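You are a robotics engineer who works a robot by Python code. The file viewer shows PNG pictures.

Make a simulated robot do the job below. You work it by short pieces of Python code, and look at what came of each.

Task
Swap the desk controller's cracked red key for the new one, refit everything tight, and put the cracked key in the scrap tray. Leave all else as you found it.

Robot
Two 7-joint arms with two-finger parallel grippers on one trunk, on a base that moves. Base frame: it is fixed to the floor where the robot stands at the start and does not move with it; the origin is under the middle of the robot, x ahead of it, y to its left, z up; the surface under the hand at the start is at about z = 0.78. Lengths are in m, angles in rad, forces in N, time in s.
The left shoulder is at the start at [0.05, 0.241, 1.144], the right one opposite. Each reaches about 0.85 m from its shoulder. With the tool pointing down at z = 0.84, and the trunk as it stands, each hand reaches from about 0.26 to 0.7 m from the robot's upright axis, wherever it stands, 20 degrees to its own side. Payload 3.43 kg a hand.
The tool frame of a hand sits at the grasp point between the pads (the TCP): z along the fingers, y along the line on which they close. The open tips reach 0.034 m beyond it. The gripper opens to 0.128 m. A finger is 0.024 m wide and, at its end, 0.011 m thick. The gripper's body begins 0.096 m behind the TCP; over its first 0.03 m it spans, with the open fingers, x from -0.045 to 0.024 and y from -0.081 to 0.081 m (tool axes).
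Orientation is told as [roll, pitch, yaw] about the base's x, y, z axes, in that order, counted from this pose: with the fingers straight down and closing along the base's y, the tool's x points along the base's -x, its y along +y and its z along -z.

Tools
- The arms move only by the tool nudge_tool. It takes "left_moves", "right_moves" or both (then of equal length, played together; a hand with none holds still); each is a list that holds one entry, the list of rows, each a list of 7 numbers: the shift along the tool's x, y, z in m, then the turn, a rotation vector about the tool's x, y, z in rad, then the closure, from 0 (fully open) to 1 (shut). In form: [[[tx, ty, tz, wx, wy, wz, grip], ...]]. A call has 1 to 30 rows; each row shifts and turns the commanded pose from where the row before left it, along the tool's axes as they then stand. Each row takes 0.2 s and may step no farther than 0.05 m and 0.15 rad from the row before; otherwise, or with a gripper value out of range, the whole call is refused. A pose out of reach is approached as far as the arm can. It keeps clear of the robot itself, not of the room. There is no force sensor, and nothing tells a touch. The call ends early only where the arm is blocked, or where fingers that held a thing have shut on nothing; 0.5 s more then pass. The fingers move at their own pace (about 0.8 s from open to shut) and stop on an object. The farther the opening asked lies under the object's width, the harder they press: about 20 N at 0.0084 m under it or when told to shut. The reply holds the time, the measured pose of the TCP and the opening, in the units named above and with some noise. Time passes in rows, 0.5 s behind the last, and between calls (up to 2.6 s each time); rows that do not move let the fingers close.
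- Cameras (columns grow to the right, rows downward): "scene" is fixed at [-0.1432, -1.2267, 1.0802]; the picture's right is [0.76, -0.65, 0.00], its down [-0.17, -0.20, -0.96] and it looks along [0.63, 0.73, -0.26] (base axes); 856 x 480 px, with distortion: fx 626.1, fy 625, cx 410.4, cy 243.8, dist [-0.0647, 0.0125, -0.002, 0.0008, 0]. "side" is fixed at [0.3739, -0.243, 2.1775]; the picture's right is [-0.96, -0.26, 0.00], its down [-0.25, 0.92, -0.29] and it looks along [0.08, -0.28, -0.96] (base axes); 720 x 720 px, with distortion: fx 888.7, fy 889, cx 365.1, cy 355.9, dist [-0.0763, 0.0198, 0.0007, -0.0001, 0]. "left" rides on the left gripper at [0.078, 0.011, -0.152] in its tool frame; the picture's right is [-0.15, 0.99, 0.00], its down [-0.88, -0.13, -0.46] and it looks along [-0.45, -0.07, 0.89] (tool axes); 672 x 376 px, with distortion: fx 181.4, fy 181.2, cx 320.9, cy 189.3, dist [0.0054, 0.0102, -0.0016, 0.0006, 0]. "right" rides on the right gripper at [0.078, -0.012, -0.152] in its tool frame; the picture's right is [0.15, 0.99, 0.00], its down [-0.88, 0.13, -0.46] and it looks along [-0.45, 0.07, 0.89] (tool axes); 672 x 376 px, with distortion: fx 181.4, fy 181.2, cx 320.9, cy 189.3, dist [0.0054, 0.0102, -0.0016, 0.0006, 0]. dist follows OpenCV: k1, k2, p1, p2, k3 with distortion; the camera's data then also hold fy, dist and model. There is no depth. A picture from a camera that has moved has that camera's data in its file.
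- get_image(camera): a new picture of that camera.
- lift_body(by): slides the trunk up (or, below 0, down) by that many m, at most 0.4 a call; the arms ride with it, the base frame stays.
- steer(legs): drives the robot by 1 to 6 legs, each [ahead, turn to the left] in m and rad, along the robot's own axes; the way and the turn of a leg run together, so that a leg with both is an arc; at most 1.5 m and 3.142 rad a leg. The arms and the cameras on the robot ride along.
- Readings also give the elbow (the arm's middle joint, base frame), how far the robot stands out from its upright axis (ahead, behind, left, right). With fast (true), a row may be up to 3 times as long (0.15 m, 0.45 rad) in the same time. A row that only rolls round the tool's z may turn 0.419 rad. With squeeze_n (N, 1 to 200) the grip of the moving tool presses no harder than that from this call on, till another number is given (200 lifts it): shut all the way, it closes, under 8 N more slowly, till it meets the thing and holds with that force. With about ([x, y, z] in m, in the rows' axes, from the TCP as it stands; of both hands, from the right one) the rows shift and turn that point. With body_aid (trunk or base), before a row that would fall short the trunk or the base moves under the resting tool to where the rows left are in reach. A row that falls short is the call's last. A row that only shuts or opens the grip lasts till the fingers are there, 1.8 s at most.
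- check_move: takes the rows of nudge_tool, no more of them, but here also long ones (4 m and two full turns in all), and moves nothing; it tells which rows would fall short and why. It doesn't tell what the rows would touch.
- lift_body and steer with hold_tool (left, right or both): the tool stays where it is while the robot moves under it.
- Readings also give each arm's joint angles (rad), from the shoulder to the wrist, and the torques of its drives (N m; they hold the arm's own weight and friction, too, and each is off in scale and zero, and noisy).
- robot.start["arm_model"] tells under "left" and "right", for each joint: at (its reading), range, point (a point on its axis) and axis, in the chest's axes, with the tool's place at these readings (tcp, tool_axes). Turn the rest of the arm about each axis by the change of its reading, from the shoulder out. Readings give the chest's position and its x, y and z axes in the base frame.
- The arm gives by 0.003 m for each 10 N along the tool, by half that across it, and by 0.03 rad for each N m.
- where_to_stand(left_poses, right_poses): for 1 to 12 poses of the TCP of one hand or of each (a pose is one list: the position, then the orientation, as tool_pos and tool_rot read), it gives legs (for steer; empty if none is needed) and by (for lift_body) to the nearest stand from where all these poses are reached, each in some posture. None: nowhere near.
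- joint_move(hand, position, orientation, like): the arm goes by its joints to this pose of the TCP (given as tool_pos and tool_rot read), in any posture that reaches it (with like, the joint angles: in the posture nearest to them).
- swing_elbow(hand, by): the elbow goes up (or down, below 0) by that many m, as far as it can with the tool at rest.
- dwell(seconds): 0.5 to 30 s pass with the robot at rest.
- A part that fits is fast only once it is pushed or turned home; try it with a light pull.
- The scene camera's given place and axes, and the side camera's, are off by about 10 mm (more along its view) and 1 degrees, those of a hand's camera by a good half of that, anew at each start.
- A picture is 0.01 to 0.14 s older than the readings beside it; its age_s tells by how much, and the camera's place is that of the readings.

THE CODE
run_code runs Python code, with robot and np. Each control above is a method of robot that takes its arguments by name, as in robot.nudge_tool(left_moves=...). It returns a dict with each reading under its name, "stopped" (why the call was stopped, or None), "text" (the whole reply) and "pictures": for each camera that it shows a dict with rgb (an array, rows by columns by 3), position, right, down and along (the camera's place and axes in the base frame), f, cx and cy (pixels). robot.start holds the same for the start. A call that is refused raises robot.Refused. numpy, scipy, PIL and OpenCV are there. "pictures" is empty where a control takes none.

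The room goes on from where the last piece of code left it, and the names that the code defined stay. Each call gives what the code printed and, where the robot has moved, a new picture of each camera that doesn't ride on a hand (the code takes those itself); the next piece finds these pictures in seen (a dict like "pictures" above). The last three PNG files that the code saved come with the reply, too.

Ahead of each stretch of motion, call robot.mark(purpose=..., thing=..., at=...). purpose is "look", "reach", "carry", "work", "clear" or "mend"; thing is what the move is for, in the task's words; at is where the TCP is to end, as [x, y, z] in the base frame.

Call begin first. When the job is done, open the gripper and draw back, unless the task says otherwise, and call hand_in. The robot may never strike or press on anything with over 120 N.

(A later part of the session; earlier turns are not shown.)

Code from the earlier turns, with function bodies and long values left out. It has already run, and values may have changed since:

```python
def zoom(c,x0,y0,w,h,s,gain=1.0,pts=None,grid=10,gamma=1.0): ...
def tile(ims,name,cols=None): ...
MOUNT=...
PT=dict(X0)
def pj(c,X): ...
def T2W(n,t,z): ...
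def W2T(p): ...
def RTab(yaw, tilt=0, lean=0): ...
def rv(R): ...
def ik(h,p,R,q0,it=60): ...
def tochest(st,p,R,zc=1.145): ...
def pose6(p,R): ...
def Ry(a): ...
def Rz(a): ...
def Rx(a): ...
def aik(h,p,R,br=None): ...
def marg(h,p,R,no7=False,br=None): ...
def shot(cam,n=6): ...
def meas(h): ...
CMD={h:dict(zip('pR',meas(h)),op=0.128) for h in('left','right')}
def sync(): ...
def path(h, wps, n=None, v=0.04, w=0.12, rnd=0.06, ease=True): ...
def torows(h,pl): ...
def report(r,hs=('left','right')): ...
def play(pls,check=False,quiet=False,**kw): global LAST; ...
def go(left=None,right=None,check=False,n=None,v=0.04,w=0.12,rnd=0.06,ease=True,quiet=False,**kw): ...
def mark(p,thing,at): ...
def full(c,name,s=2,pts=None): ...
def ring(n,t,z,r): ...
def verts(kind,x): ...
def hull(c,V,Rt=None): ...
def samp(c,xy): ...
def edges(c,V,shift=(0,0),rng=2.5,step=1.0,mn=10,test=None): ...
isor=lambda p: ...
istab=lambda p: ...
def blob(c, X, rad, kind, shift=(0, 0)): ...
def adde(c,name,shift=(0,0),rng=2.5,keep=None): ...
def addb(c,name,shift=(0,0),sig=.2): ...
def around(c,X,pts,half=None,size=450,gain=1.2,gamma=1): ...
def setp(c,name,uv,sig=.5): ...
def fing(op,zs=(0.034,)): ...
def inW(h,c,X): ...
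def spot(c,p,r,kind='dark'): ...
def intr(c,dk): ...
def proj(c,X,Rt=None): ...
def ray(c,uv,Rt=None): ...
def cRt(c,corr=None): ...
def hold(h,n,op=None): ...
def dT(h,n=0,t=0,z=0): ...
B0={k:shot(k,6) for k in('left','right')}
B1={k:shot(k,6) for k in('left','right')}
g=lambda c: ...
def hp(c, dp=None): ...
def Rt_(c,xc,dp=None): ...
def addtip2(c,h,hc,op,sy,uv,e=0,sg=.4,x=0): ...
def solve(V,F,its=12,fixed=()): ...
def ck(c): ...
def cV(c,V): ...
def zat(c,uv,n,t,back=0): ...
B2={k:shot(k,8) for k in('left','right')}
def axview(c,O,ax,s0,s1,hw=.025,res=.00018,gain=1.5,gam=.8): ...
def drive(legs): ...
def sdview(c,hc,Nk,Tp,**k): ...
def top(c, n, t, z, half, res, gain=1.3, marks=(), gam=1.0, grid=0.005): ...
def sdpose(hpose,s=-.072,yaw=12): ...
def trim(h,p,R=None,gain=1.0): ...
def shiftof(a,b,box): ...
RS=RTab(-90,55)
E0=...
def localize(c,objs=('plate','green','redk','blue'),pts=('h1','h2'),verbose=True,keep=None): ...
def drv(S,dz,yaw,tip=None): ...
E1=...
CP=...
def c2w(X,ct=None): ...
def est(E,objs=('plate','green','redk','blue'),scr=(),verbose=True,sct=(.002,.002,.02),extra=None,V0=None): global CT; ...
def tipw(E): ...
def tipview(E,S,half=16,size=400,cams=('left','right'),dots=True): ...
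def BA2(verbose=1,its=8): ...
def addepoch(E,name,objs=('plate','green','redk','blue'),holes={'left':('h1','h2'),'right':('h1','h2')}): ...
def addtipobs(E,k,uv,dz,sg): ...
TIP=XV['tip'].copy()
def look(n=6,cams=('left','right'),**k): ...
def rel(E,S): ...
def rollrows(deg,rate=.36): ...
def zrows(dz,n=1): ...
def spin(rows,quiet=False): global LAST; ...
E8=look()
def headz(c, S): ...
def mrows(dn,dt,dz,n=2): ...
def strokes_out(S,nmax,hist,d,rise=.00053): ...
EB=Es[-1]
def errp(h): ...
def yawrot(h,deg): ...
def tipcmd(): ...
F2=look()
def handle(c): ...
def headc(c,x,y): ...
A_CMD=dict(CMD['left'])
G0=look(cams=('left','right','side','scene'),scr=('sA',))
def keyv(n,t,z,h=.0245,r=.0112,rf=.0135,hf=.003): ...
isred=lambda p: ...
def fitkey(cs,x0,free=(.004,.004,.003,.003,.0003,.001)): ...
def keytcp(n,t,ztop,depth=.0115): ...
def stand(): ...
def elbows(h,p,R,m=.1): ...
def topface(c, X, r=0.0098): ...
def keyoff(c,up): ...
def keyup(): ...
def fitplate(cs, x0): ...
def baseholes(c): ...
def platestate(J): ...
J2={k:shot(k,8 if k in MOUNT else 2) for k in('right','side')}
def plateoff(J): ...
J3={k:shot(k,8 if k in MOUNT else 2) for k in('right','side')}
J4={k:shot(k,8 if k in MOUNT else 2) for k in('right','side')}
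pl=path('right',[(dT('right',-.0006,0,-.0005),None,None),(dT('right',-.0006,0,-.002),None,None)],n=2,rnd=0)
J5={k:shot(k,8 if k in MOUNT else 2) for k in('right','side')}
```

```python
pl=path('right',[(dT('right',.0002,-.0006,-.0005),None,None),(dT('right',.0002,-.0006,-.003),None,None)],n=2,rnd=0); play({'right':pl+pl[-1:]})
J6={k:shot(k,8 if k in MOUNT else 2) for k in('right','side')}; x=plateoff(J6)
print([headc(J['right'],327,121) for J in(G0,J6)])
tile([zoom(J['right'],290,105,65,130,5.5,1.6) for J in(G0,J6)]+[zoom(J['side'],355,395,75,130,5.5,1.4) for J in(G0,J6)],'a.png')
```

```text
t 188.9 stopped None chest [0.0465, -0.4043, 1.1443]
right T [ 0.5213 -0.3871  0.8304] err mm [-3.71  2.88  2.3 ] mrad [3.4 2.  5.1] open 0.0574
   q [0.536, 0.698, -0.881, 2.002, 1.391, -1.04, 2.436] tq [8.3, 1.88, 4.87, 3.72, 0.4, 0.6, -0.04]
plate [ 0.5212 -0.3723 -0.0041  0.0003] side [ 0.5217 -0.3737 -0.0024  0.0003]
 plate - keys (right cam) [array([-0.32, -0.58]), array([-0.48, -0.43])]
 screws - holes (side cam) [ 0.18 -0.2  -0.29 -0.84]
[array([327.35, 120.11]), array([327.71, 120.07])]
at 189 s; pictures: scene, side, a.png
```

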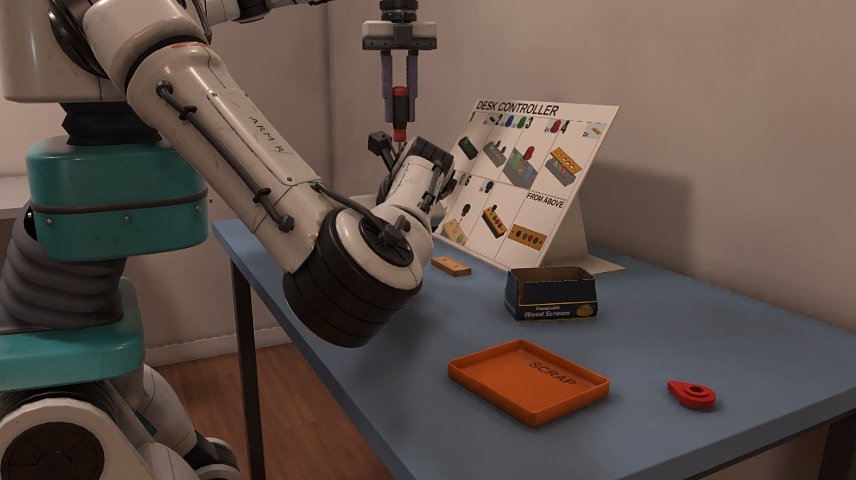

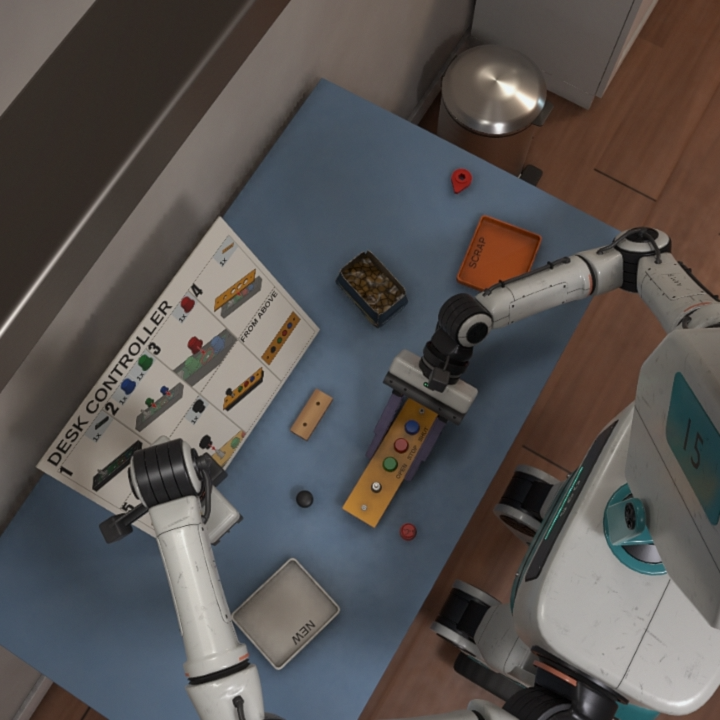

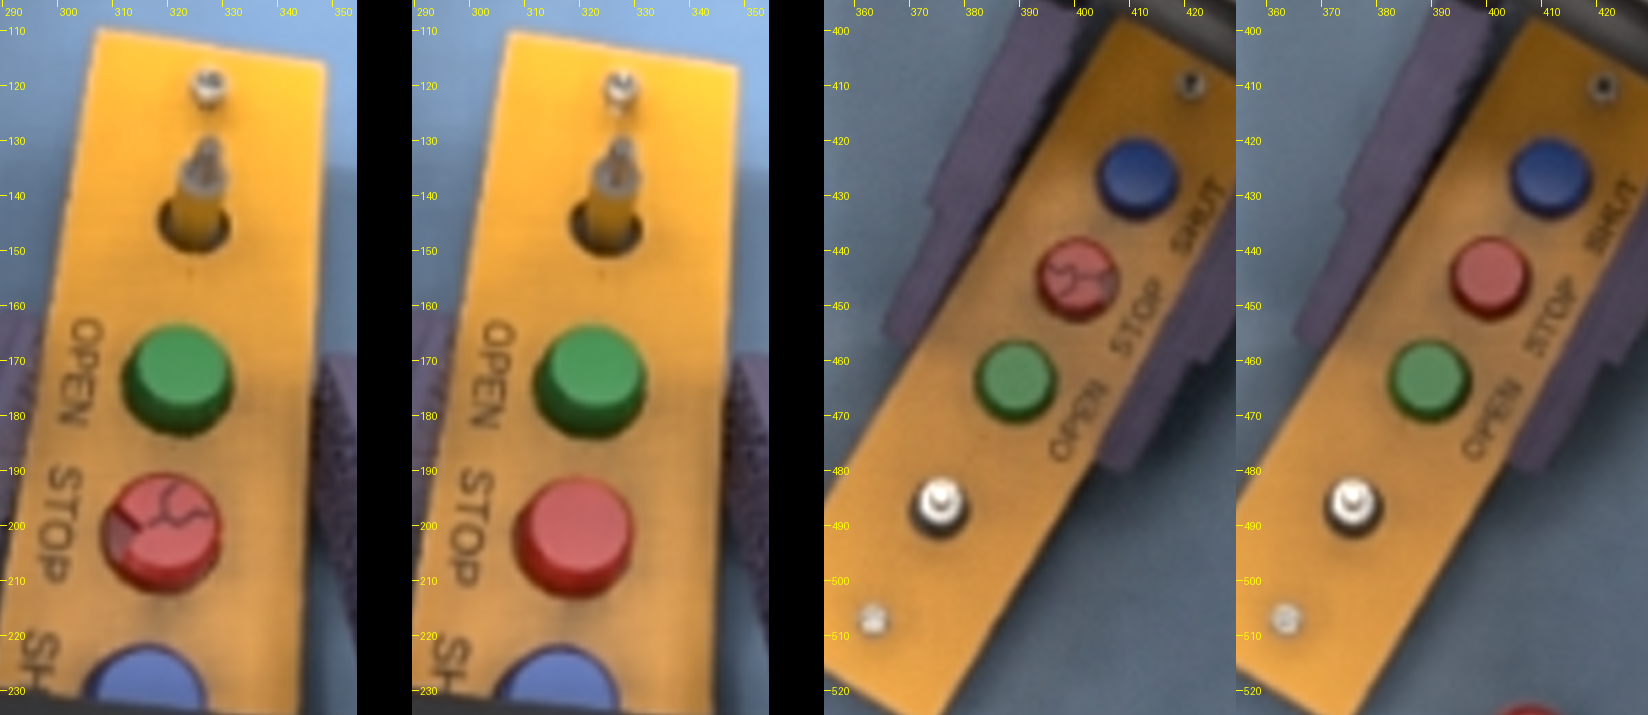

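```python
mark('reach','screw',A_CMD['p']+[0,0,.012])
pa=A_CMD['p']+T2W(0,0,.0115)
pl=path('left',[(pa+T2W(.01,.008,.032),None,None),(pa,A_CMD['R'],None)],v=.028); play({'left':pl+pl[-1:]})
K0=look(); d=rel(K0,c2w(CP['sA'])); S_=c2w(CP['sA'])+[0,0,.003]; tile(tipview(K0,S_)+tipview(K0,S_,dots=False),'a.png'); print(handle(K0['left']))
```

```text
t 191.3 stopped None chest [0.0462, -0.404, 1.1443]
left T [ 0.5218 -0.2866  0.9962] err mm [-1.41 -1.91  2.21] mrad [-5.4 -1.4  9.1] open 0.029
   q [1.976, 0.536, -1.723, 1.988, -1.227, 1.484, 2.721] tq [12.53, -1.02, 6.5, -1.64, -0.19, 0.04, 0.09]
CT [ 0.5214 -0.3741 -0.0048] {'left': array([-0.2,  0.1, -0.6, -0.4, -0.1,  0. ]), 'right': array([-0.7, -0.1,  0.2,  0.2, -0.6, -0.4])}
tip - target mm [-1.36 -0.92  7.7 ] axis mrad [ 1.3 -5.6]
(164.65, 183.4, 224.75)
at 191 s; pictures: scene, side, a.png
```

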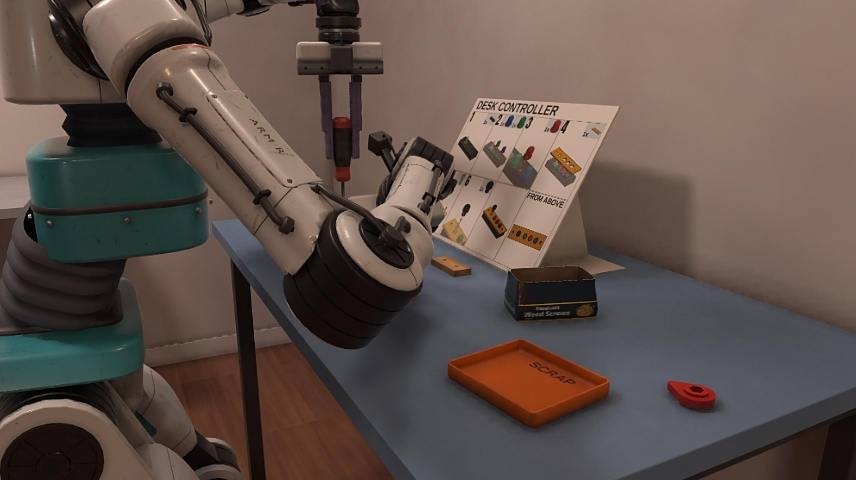

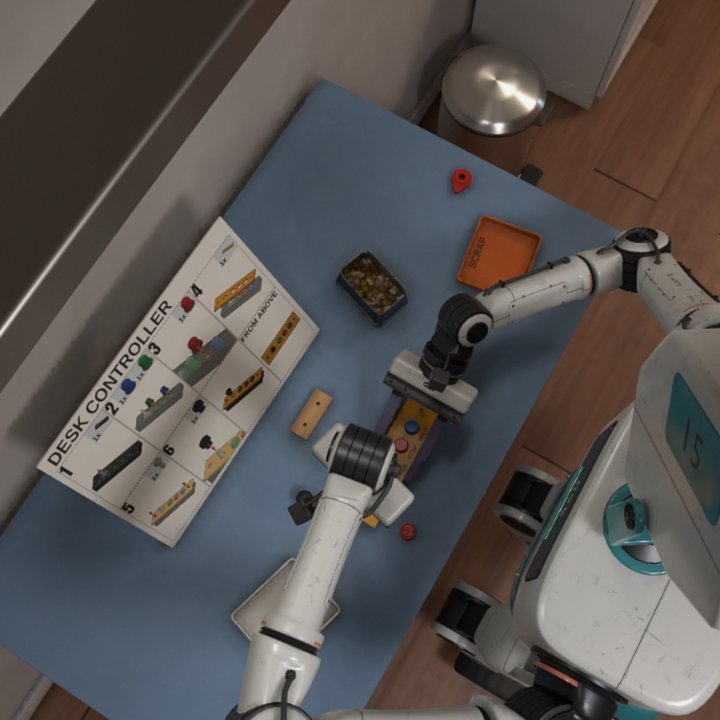

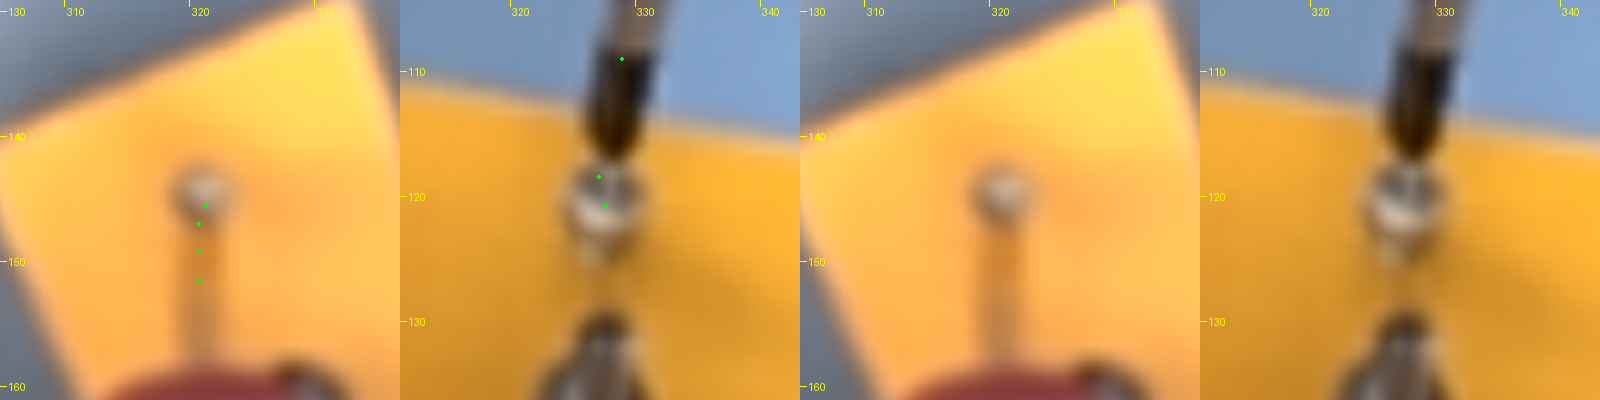

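```python
mark('work','screw',A_CMD['p'])
spin(mrows(.0006,.0006,-.0105,3))
K1=look(4); d=rel(K1,c2w(CP['sA']))
if d[2]<.0016 and np.hypot(*d[:2])<.0013:
    spin(zrows(-.0012)+rollrows(-285,.3)+zrows(0))
    K2=look(4); d=rel(K2,c2w(CP['sA']))
    tile([zoom(E['right'],317,108,20,20,20,1.5) for E in [K0,K1,K2]],'a.png')
else: tile(tipview(K1,S_)+tipview(K1,S_,dots=False),'a.png')
```

```text
t 192.1 stopped None chest [0.0473, -0.4031, 1.1441]
left T [ 0.523  -0.2868  0.99  ] err mm [-0.82 -2.71  6.55] mrad [-6.8  2.9 10.2] open 0.029
   q [1.962, 0.539, -1.733, 1.986, -1.241, 1.475, 2.714] tq [9.53, -0.87, 3.83, -0.69, -0.73, -0.07, 0.05]
CT [ 0.5212 -0.3743 -0.0043] {'left': array([ 0.7,  0.1, -0.5, -0.2,  1.3, -0.3]), 'right': array([-0.5, -0.6,  0.8,  0.1, -0.7, -0.2])}
tip - target mm [-0.42  0.45  1.23] axis mrad [-3.  -6.2]
t 196.3 stopped None chest [0.0475, -0.4031, 1.1446]
left T [ 0.5241 -0.2841  0.988 ] err mm [ 0.47 -1.51  5.73] mrad [-9.3  2.9  5.3] open 0.029
   q [1.663, 0.546, -1.407, 1.991, -1.407, 1.721, -2.204] tq [10.41, -1.0, 4.82, -0.66, -0.33, 0.1, 0.09]
CT [ 0.5211 -0.3739 -0.0054] {'left': array([ 0.3, -0. ,  0.7,  0.1,  0.3, -0.1]), 'right': array([-0.5, -0.1, -0.7,  0.1, -0.5, -0.4])}
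tip - target mm [ 1.13 -0.28 -0.54] axis mrad [-2.8 -9. ]
at 196 s; pictures: scene, side, a.png
```

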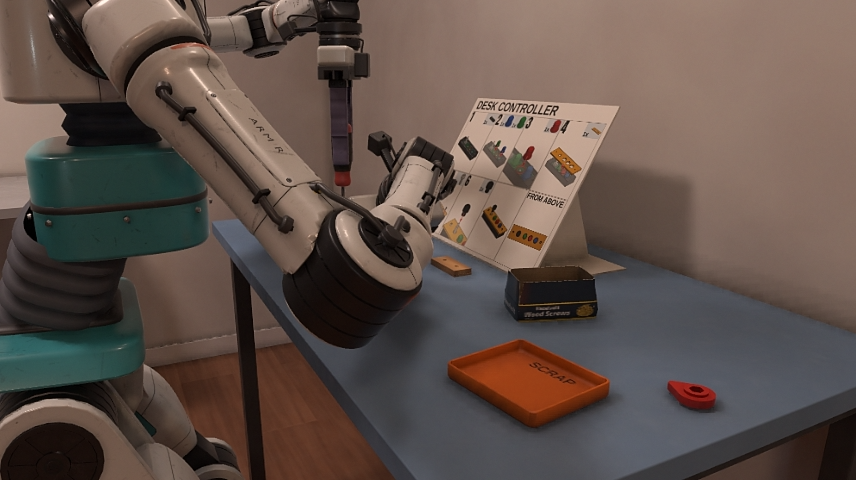

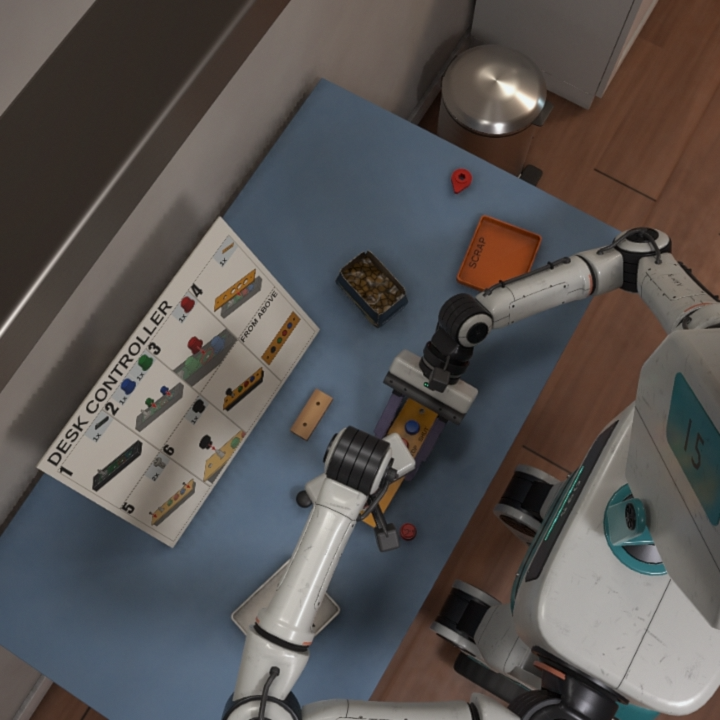

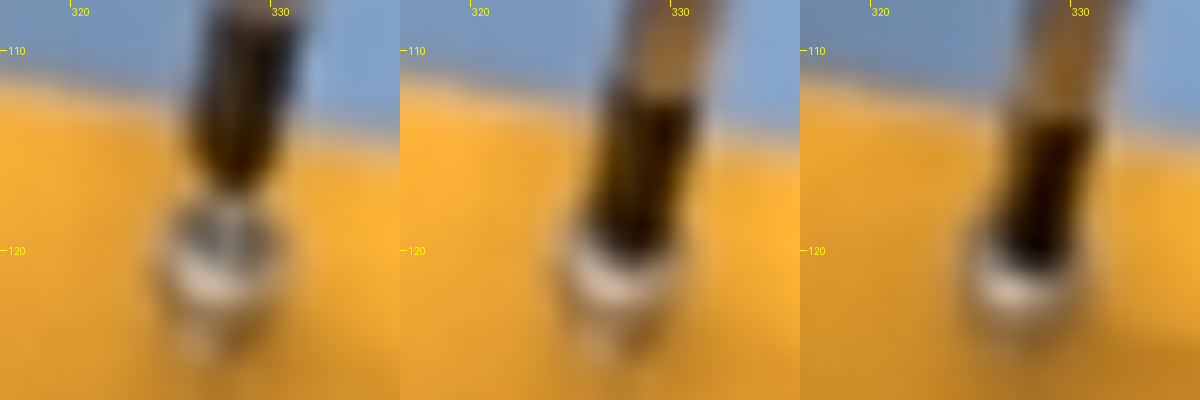

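```python
def state(tag=''):
    p,R=meas('left'); e=W2T(rv(R@CMD['left']['R'].T))*1000; tq=LAST['left_joint torques']
    print(tag,'seat z %.4f err %.1f twist %.1f'%(p[2],(p[2]-CMD['left']['p'][2])*1000,e[2]),'tq1,3,7',tq[0],tq[2],tq[6],'open',LAST['left_opening'],'q7',LAST['left_joint angles'][6]); return p[2],tq[6]
def rewind(S,deg=280,up=.010):
    spin(zrows(up,2)+rollrows(deg,.41)+zrows(0),quiet=True); E=look(4,verbose=0); d=rel(E,c2w(CP[S])); return E,d
def strokes_in(S,n):
    Es=[]
    for i in range(n):
        E,d=rewind(S); Es.append(E)
        if np.hypot(*d[:2])>.0025 or LAST['stopped']: print('held back'); break
        k=.35 if np.hypot(*d[:2])>.0008 else 0
        spin(mrows(-k*d[0],-k*d[1],-.0106)+rollrows(-280),quiet=True); z,t7=state()
        if LAST['stopped'] or t7<-.08: break
    return Es
Es=strokes_in('sA',3); K3=look(4); rel(K3,c2w(CP['sA']))
tile([zoom(E['right'],317,108,20,20,15,1.5) for E in Es+[K3,F2]],'a.png')
```

```text
tip - target mm [ 0.89 -0.38  5.91] axis mrad [ 3.7 -7.3]
 seat z 0.9869 err 5.3 twist 7.8 tq1,3,7 9.46 4.12 0.08 open 0.029 q7 -2.197
tip - target mm [ 1.11 -0.2   5.86] axis mrad [ 3.2 -8.5]
 seat z 0.9872 err 6.1 twist 5.9 tq1,3,7 9.28 3.28 0.04 open 0.029 q7 -2.203
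tip - target mm [0.19 0.38 3.76] axis mrad [  2.7 -11.4]
 seat z 0.9864 err 6.0 twist 4.0 tq1,3,7 9.52 4.42 0.06 open 0.029 q7 -2.21
CT [ 0.5212 -0.3736 -0.0051] {'left': array([-0.4,  0.1,  0.3, -0.2, -0.8,  0.1]), 'right': array([-0.6,  0.2, -0.8,  0.2, -0.3, -0.4])}
tip - target mm [ 0.77  0.16 -1.91] axis mrad [ 4.2 -9.6]
at 218 s; pictures: scene, side, a.png
```

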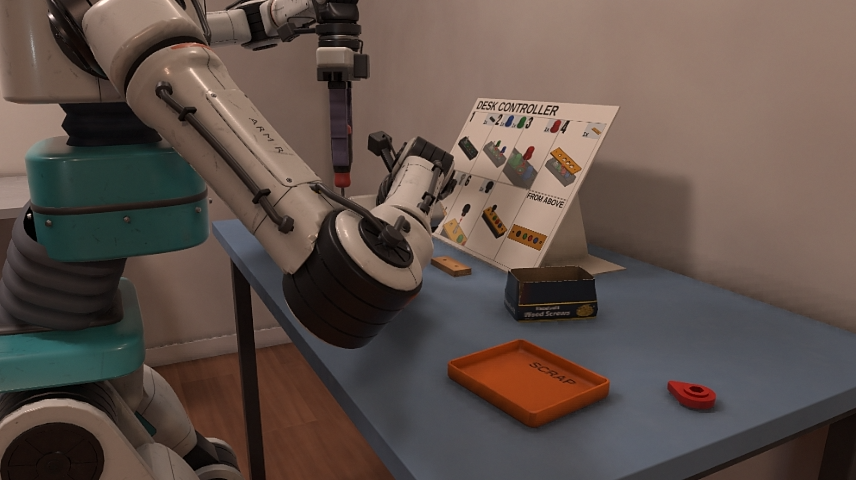

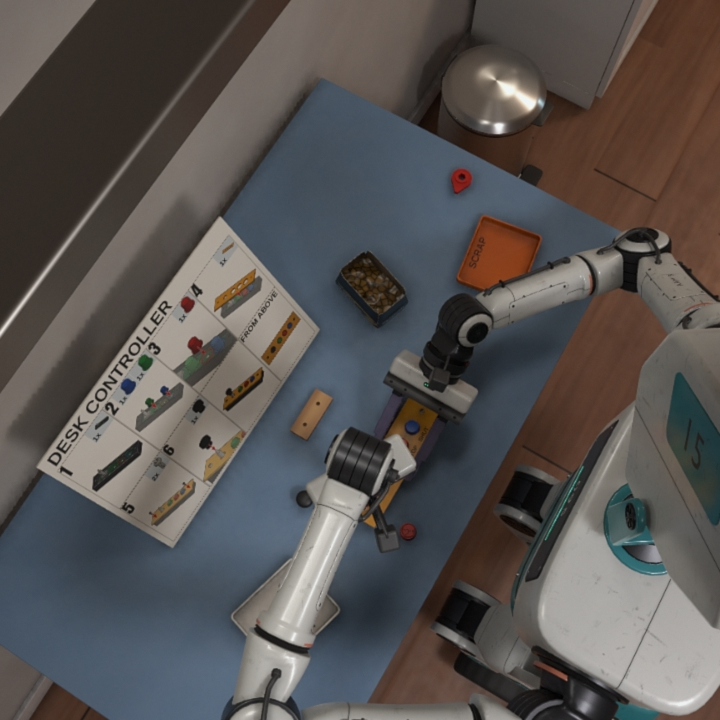

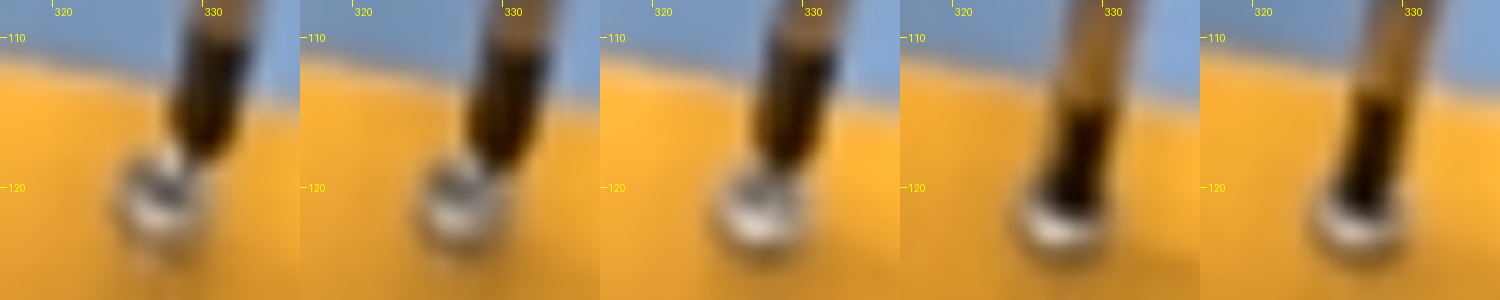

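```python
E,d=rewind('sA')
spin(mrows(-.5*(d[0]+.0005),-.35*d[1],-.0112)+rollrows(-100,.3),quiet=True); z,t7=state('100'); tot=100
while t7>-.03 and tot<290 and not LAST['stopped']:
    spin(rollrows(-45,.3),quiet=True); tot+=45; z,t7=state(str(tot))
K4=look(4); rel(K4,c2w(CP['sA'])); print(handle(K4['left']))
tile([zoom(E_['right'],317,108,20,20,18,1.5) for E_ in [E,K4]]+[zoom(E_['left'],285,140,90,90,4,1.5) for E_ in(K3,K4)],'a.png')
```

```text
tip - target mm [-0.35  0.67  3.65] axis mrad [ 2.5 -3.4]
100 seat z 0.9865 err 7.3 twist 7.0 tq1,3,7 7.67 3.4 0.06 open 0.029 q7 0.904
145 seat z 0.9855 err 6.2 twist 12.0 tq1,3,7 8.18 4.02 0.06 open 0.029 q7 0.134
190 seat z 0.9866 err 7.4 twist 9.1 tq1,3,7 8.63 4.39 0.03 open 0.029 q7 -0.646
235 seat z 0.9856 err 6.3 twist 7.6 tq1,3,7 8.67 3.92 0.04 open 0.029 q7 -1.429
280 seat z 0.9857 err 6.5 twist 10.5 tq1,3,7 8.76 3.76 0.03 open 0.029 q7 -2.21
325 seat z 0.9858 err 6.6 twist 7.0 tq1,3,7 9.32 3.56 0.03 open 0.029 q7 -2.986
CT [ 0.5211 -0.3736 -0.0046] {'left': array([-0.4, -0.2,  0.5,  0.2, -0.5,  0.1]), 'right': array([-0.6,  0.1, -0.8,  0.2, -0.4, -0.5])}
tip - target mm [ 0.56  0.38 -2.52] axis mrad [ 3.9 -7.5]
(165.15, 183.35, 223.65)
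at 229 s; pictures: scene, side, a.png
```

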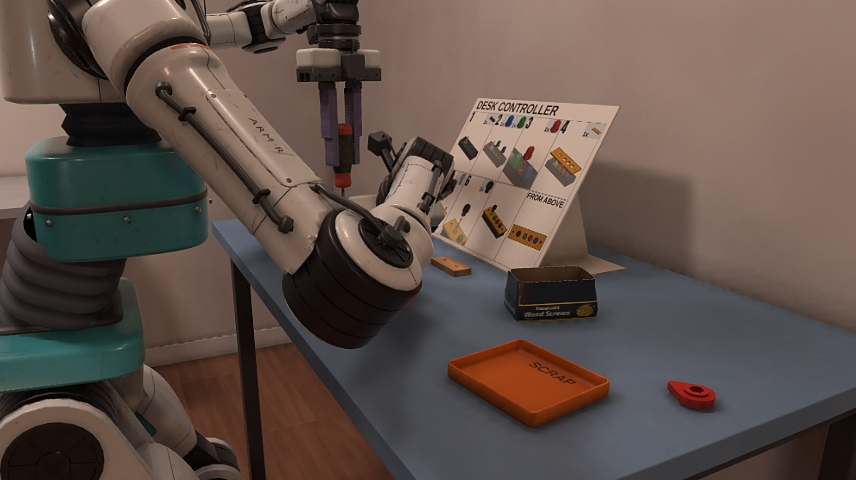

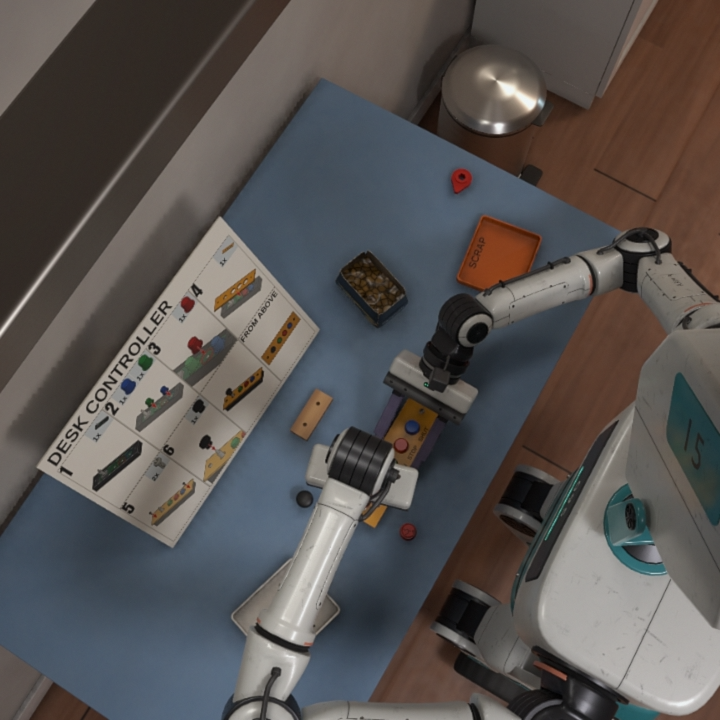

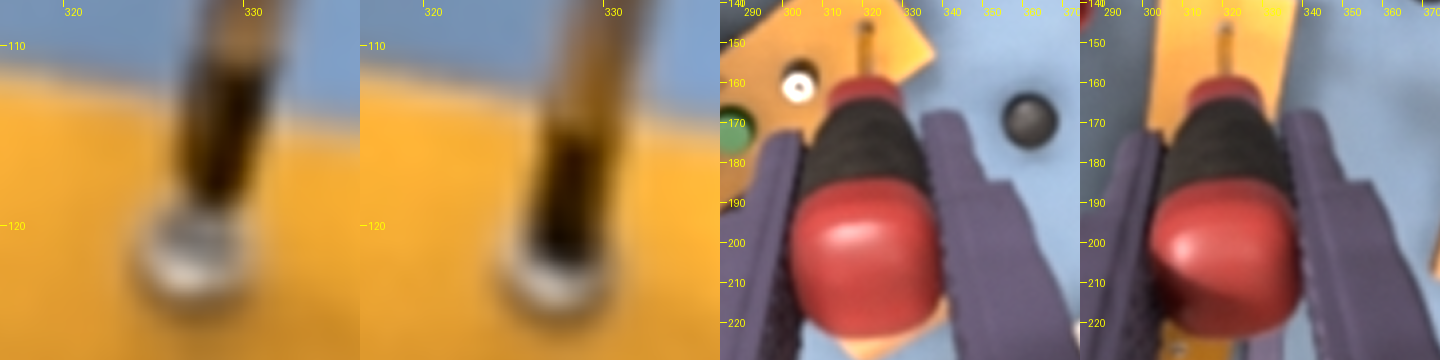

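```python
E,d=rewind('sA',280,.0105)
spin(mrows(-.5*(d[0]+.0003),-.35*d[1],-.0108)+rollrows(-40,.25),quiet=True); z,t7=state('40'); tot=40
while t7>-.05 and tot<150 and not LAST['stopped']:
    spin(rollrows(-30,.25),quiet=True); tot+=30; z,t7=state(str(tot))
K5=look(4); rel(K5,c2w(CP['sA'])); print(handle(K5['left']))
tile([zoom(E_['right'],317,108,20,20,18,1.5) for E_ in [E,K5]]+[zoom(E_['left'],285,140,90,90,4,1.5) for E_ in(K4,K5)],'a.png')
```

```text
tip - target mm [-0.91 -1.26  3.31] axis mrad [-1.1 -6.1]
40 seat z 0.9854 err 6.5 twist 7.7 tq1,3,7 8.65 3.34 0.14 open 0.029 q7 1.136
70 seat z 0.9866 err 7.6 twist 14.1 tq1,3,7 8.5 3.69 -0.01 open 0.029 q7 0.639
100 seat z 0.9857 err 6.8 twist 8.9 tq1,3,7 8.26 3.74 -0.07 open 0.029 q7 0.117
CT [ 0.5206 -0.373  -0.0077] {'left': array([ 0.2, -0.9,  3.4,  1.7,  0.3,  0.1]), 'right': array([-0.6, -0. , -2.5, -0.3, -0.2,  0.1])}
tip - target mm [ 0.95  1.02 -2.61] axis mrad [ 2.7 -3.1]
(165.1, 183.25, 223.95)
at 236 s; pictures: scene, side, a.png
```

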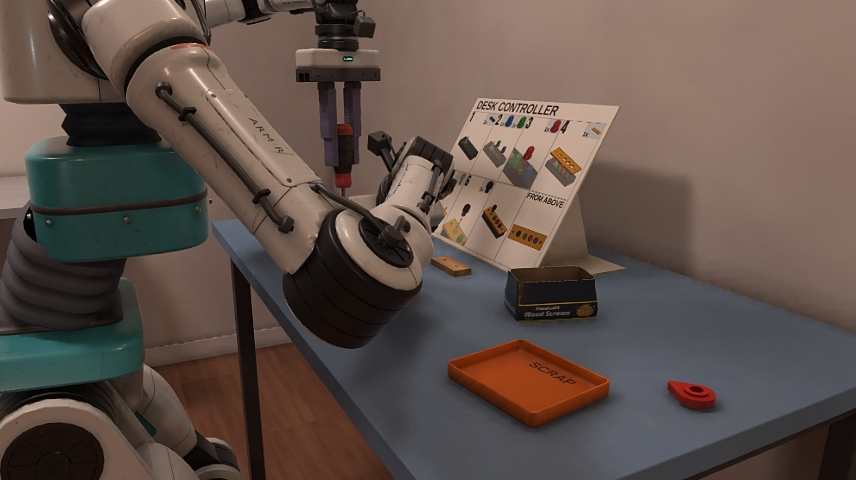

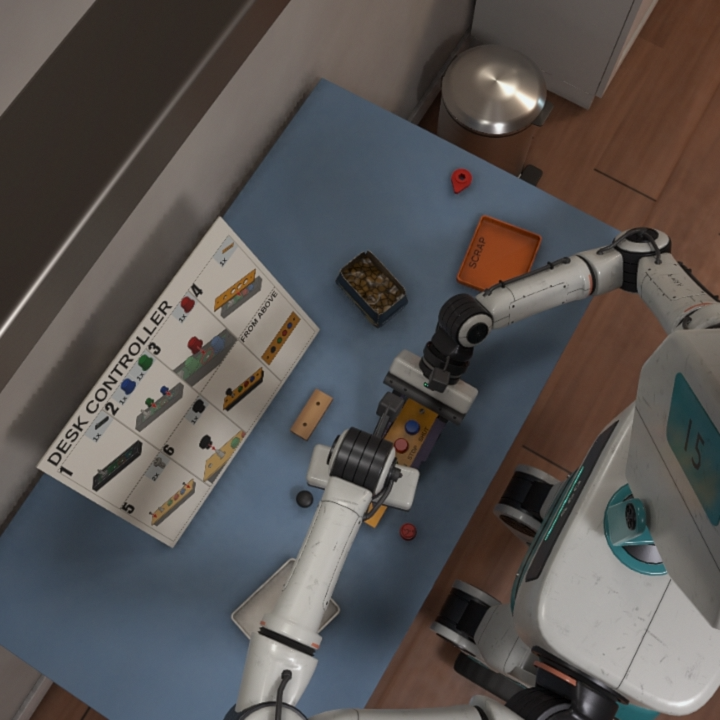

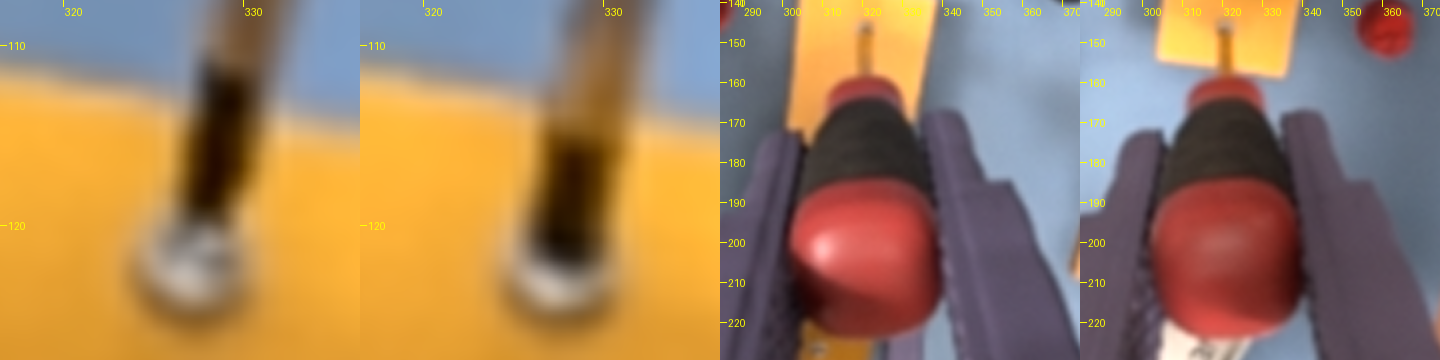

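```python
def t7avg(n=2):
    v=[LAST['left_joint torques'][6]]+[robot.dwell(seconds=.5)['left_joint torques'][6] for i in range(n)]; return v
for i in range(3):
    spin(rollrows(-20,.25),quiet=True); tot+=20; z,t7=state(str(tot))
    if t7<-.25 or LAST['stopped']: break
print(t7avg())
K6=look(4); rel(K6,c2w(CP['sA'])); print(handle(K6['left']))
tile([zoom(E_['right'],317,108,20,20,18,1.5) for E_ in [K5,K6]]+[zoom(E_['left'],285,140,90,90,4,1.5) for E_ in(K5,K6)],'a.png')
```

```text
120 seat z 0.9852 err 6.3 twist 13.7 tq1,3,7 9.06 4.15 -0.11 open 0.029 q7 -0.222
140 seat z 0.9866 err 7.6 twist 13.7 tq1,3,7 8.4 3.81 -0.18 open 0.029 q7 -0.56
160 seat z 0.9857 err 6.7 twist 15.8 tq1,3,7 8.61 3.85 -0.24 open 0.029 q7 -0.901
[-0.24, -0.17, -0.12]
CT [ 0.5212 -0.3737 -0.0022] {'left': array([-0.6,  0.2,  0.2,  0. , -0.9, -0.1]), 'right': array([-0.3, -0.5, -1. ,  0.8, -0.4,  0.4])}
tip - target mm [ 1.08  0.47 -2.87] axis mrad [ 8.9 -5.5]
(165.4, 183.2, 223.4)
at 240 s; pictures: scene, side, a.png
```

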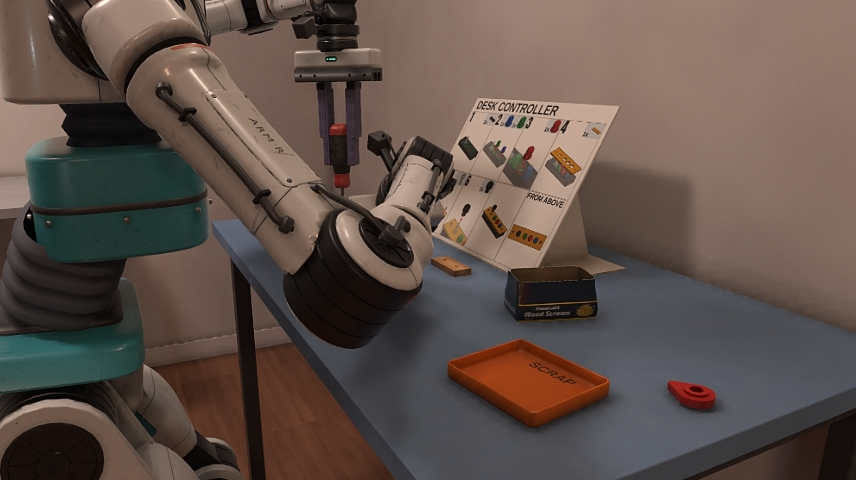

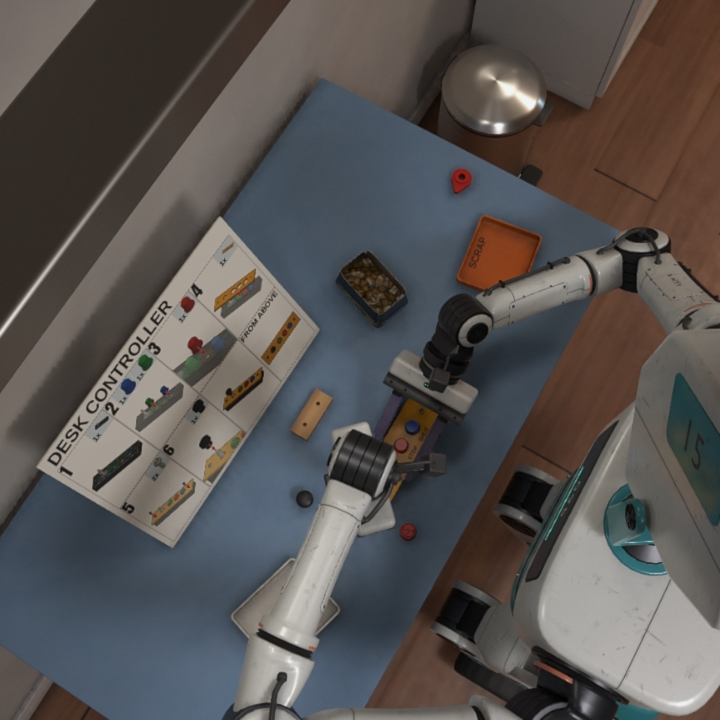

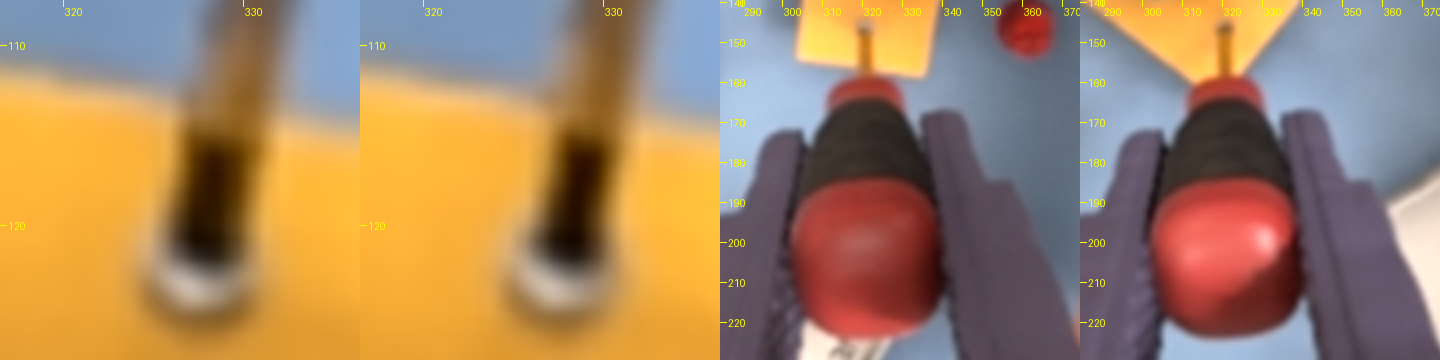

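```python
ims=[]
for c,S in((B2['left'],'screwA'),(B0['left'],'screwA'),(B1['left'],'screwA'),(B2['right'],'screwA'),(E0['right'],'screwB'),(E1['right'],'screwB'),(B0['left'],'screwB'),(B2['left'],'screwB'),(E8['right'],'screwB'),(EB['right'],'screwB')):
    x=W2T(PT[S]); ims.append(top(c,x[0],x[1],.8125,.007,.00005,1.3,grid=0,gam=1.3))
tile(ims,'a.png',5)
y=W2T(CMD['left']['R'][:,1]); print('yaw',np.degrees(np.arctan2(y[1],y[0]))-90)
```

```text
yaw 44.99999999999946
at 240 s; pictures: a.png
```

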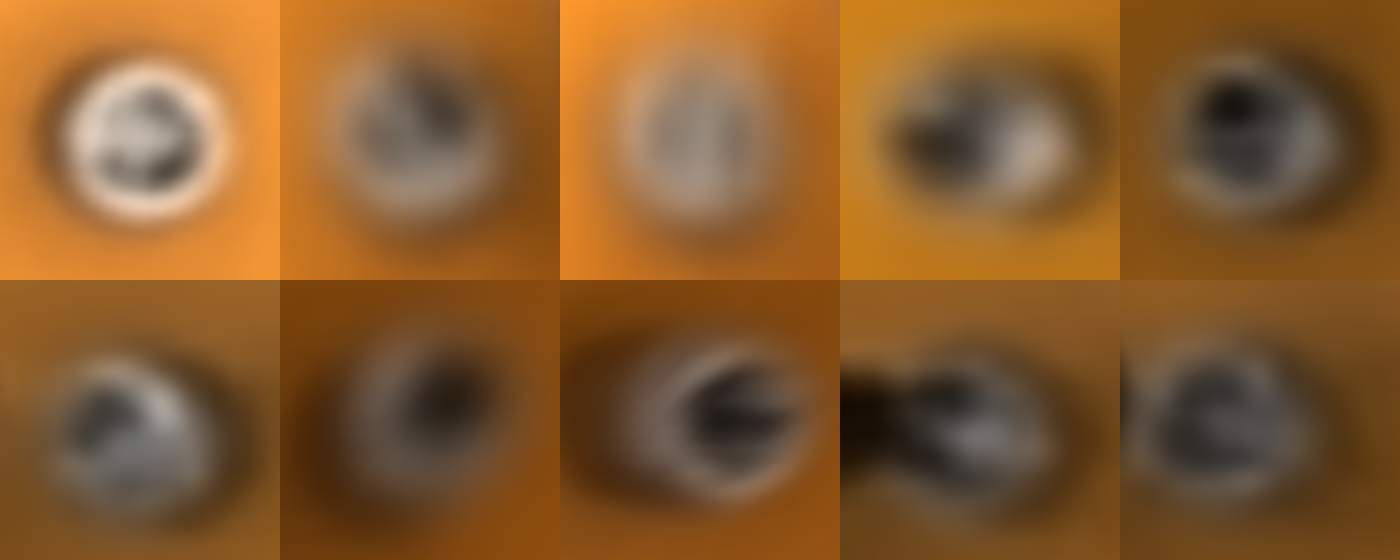

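```python
spin(rollrows(-12,.25),quiet=True); state('172')
mark('carry','screwdriver',c2w(CP['sB'])+[0,0,.185])
spin(zrows(.012,2),quiet=True)
play({'right':hold('right',1,.072)},quiet=True)
pSB2=T2W(.5212,-.4754,.8224)-T2W(-.0035,.003,.0011)
RB2=yawrot('left',205); tB=c2w(CP['sB'])+T2W(-.0004,.0012,.007)
L=[(dT('left',0,-.003,.036),yawrot('left',25),None),(tB+T2W(0,.03,.04)-RB2@TIP,yawrot('left',180),None),(tB-RB2@TIP,RB2,None)]
pl=path('left',L,v=.025,w=.145,rnd=.03); pl+=pl[-1:]
pr=path('right',[(pSB2,RS,None)],n=7); pr+=pr[-1:]*(len(pl)-7)
print([tuple(map(float,W2T(p+R@TIP)[1:].round(3))) for p,R,o in pl])
r=play({'left':pl,'right':pr},check=True)
if 'every row' in r['text']:
    play({'left':pl,'right':pr})
    L0=look(); d=rel(L0,c2w(CP['sB'])); S_=c2w(CP['sB'])+[0,0,.003]; tile(tipview(L0,S_)+tipview(L0,S_,dots=False),'a.png'); full(L0['right'],'b.png')
    print(W2T(hp(L0['right'])[1]),W2T(c2w(CP['sB'])),headz(L0['right'],c2w(CP['sB'])))
```

```text
172 seat z 0.9855 err 6.6 twist 10.7 tq1,3,7 8.54 3.37 -0.04 open 0.029 q7 -1.115
[(-0.284, 0.82), (-0.284, 0.831), (-0.285, 0.843), (-0.289, 0.85), (-0.296, 0.851), (-0.304, 0.852), (-0.311, 0.852), (-0.319, 0.853), (-0.327, 0.853), (-0.334, 0.854), (-0.342, 0.854), (-0.35, 0.854), (-0.358, 0.855), (-0.365, 0.855), (-0.373, 0.856), (-0.381, 0.856), (-0.388, 0.857), (-0.396, 0.857), (-0.404, 0.858), (-0.412, 0.858), (-0.42, 0.859), (-0.428, 0.858), (-0.437, 0.85), (-0.447, 0.837), (-0.456, 0.825), (-0.46, 0.819), (-0.46, 0.819)]
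27 rows: every row is in reach
t 247.8 stopped None chest [0.047, -0.4042, 1.1453]
left T [ 0.522  -0.4644  0.9993] err mm [ 0.57 -3.1   3.85] mrad [-5.9 -3.3  5.1] open 0.029
   q [2.224, -0.103, -1.963, 1.538, -0.859, 1.216, 2.384] tq [12.03, 3.01, 5.57, -4.16, -0.14, 0.16, 0.04]
right T [ 0.5222 -0.4737  0.8214] err mm [-2.45  4.68  0.12] mrad [1.6 5.8 5.9] open 0.0727
   q [0.375, 0.918, -0.717, 1.946, 1.742, -1.007, 2.054] tq [7.29, 5.0, 5.47, 3.83, 0.67, 0.43, 0.01]
CT [ 0.5212 -0.3743 -0.0005] {'left': array([ 0.3,  0.8, -0.4, -0.8,  0.9, -0.4]), 'right': array([ 0.1, -0.9,  0.7, -0.2, -0.7,  0.3])}
tip - target mm [-0.31 -1.4  10.47] axis mrad [ 2.5 -5.6]
[ 0.5221 -0.4744  0.8217] [ 0.5211 -0.4622  0.8122] 2.8999999999999337
at 248 s; pictures: scene, side, a.png, b.png
```

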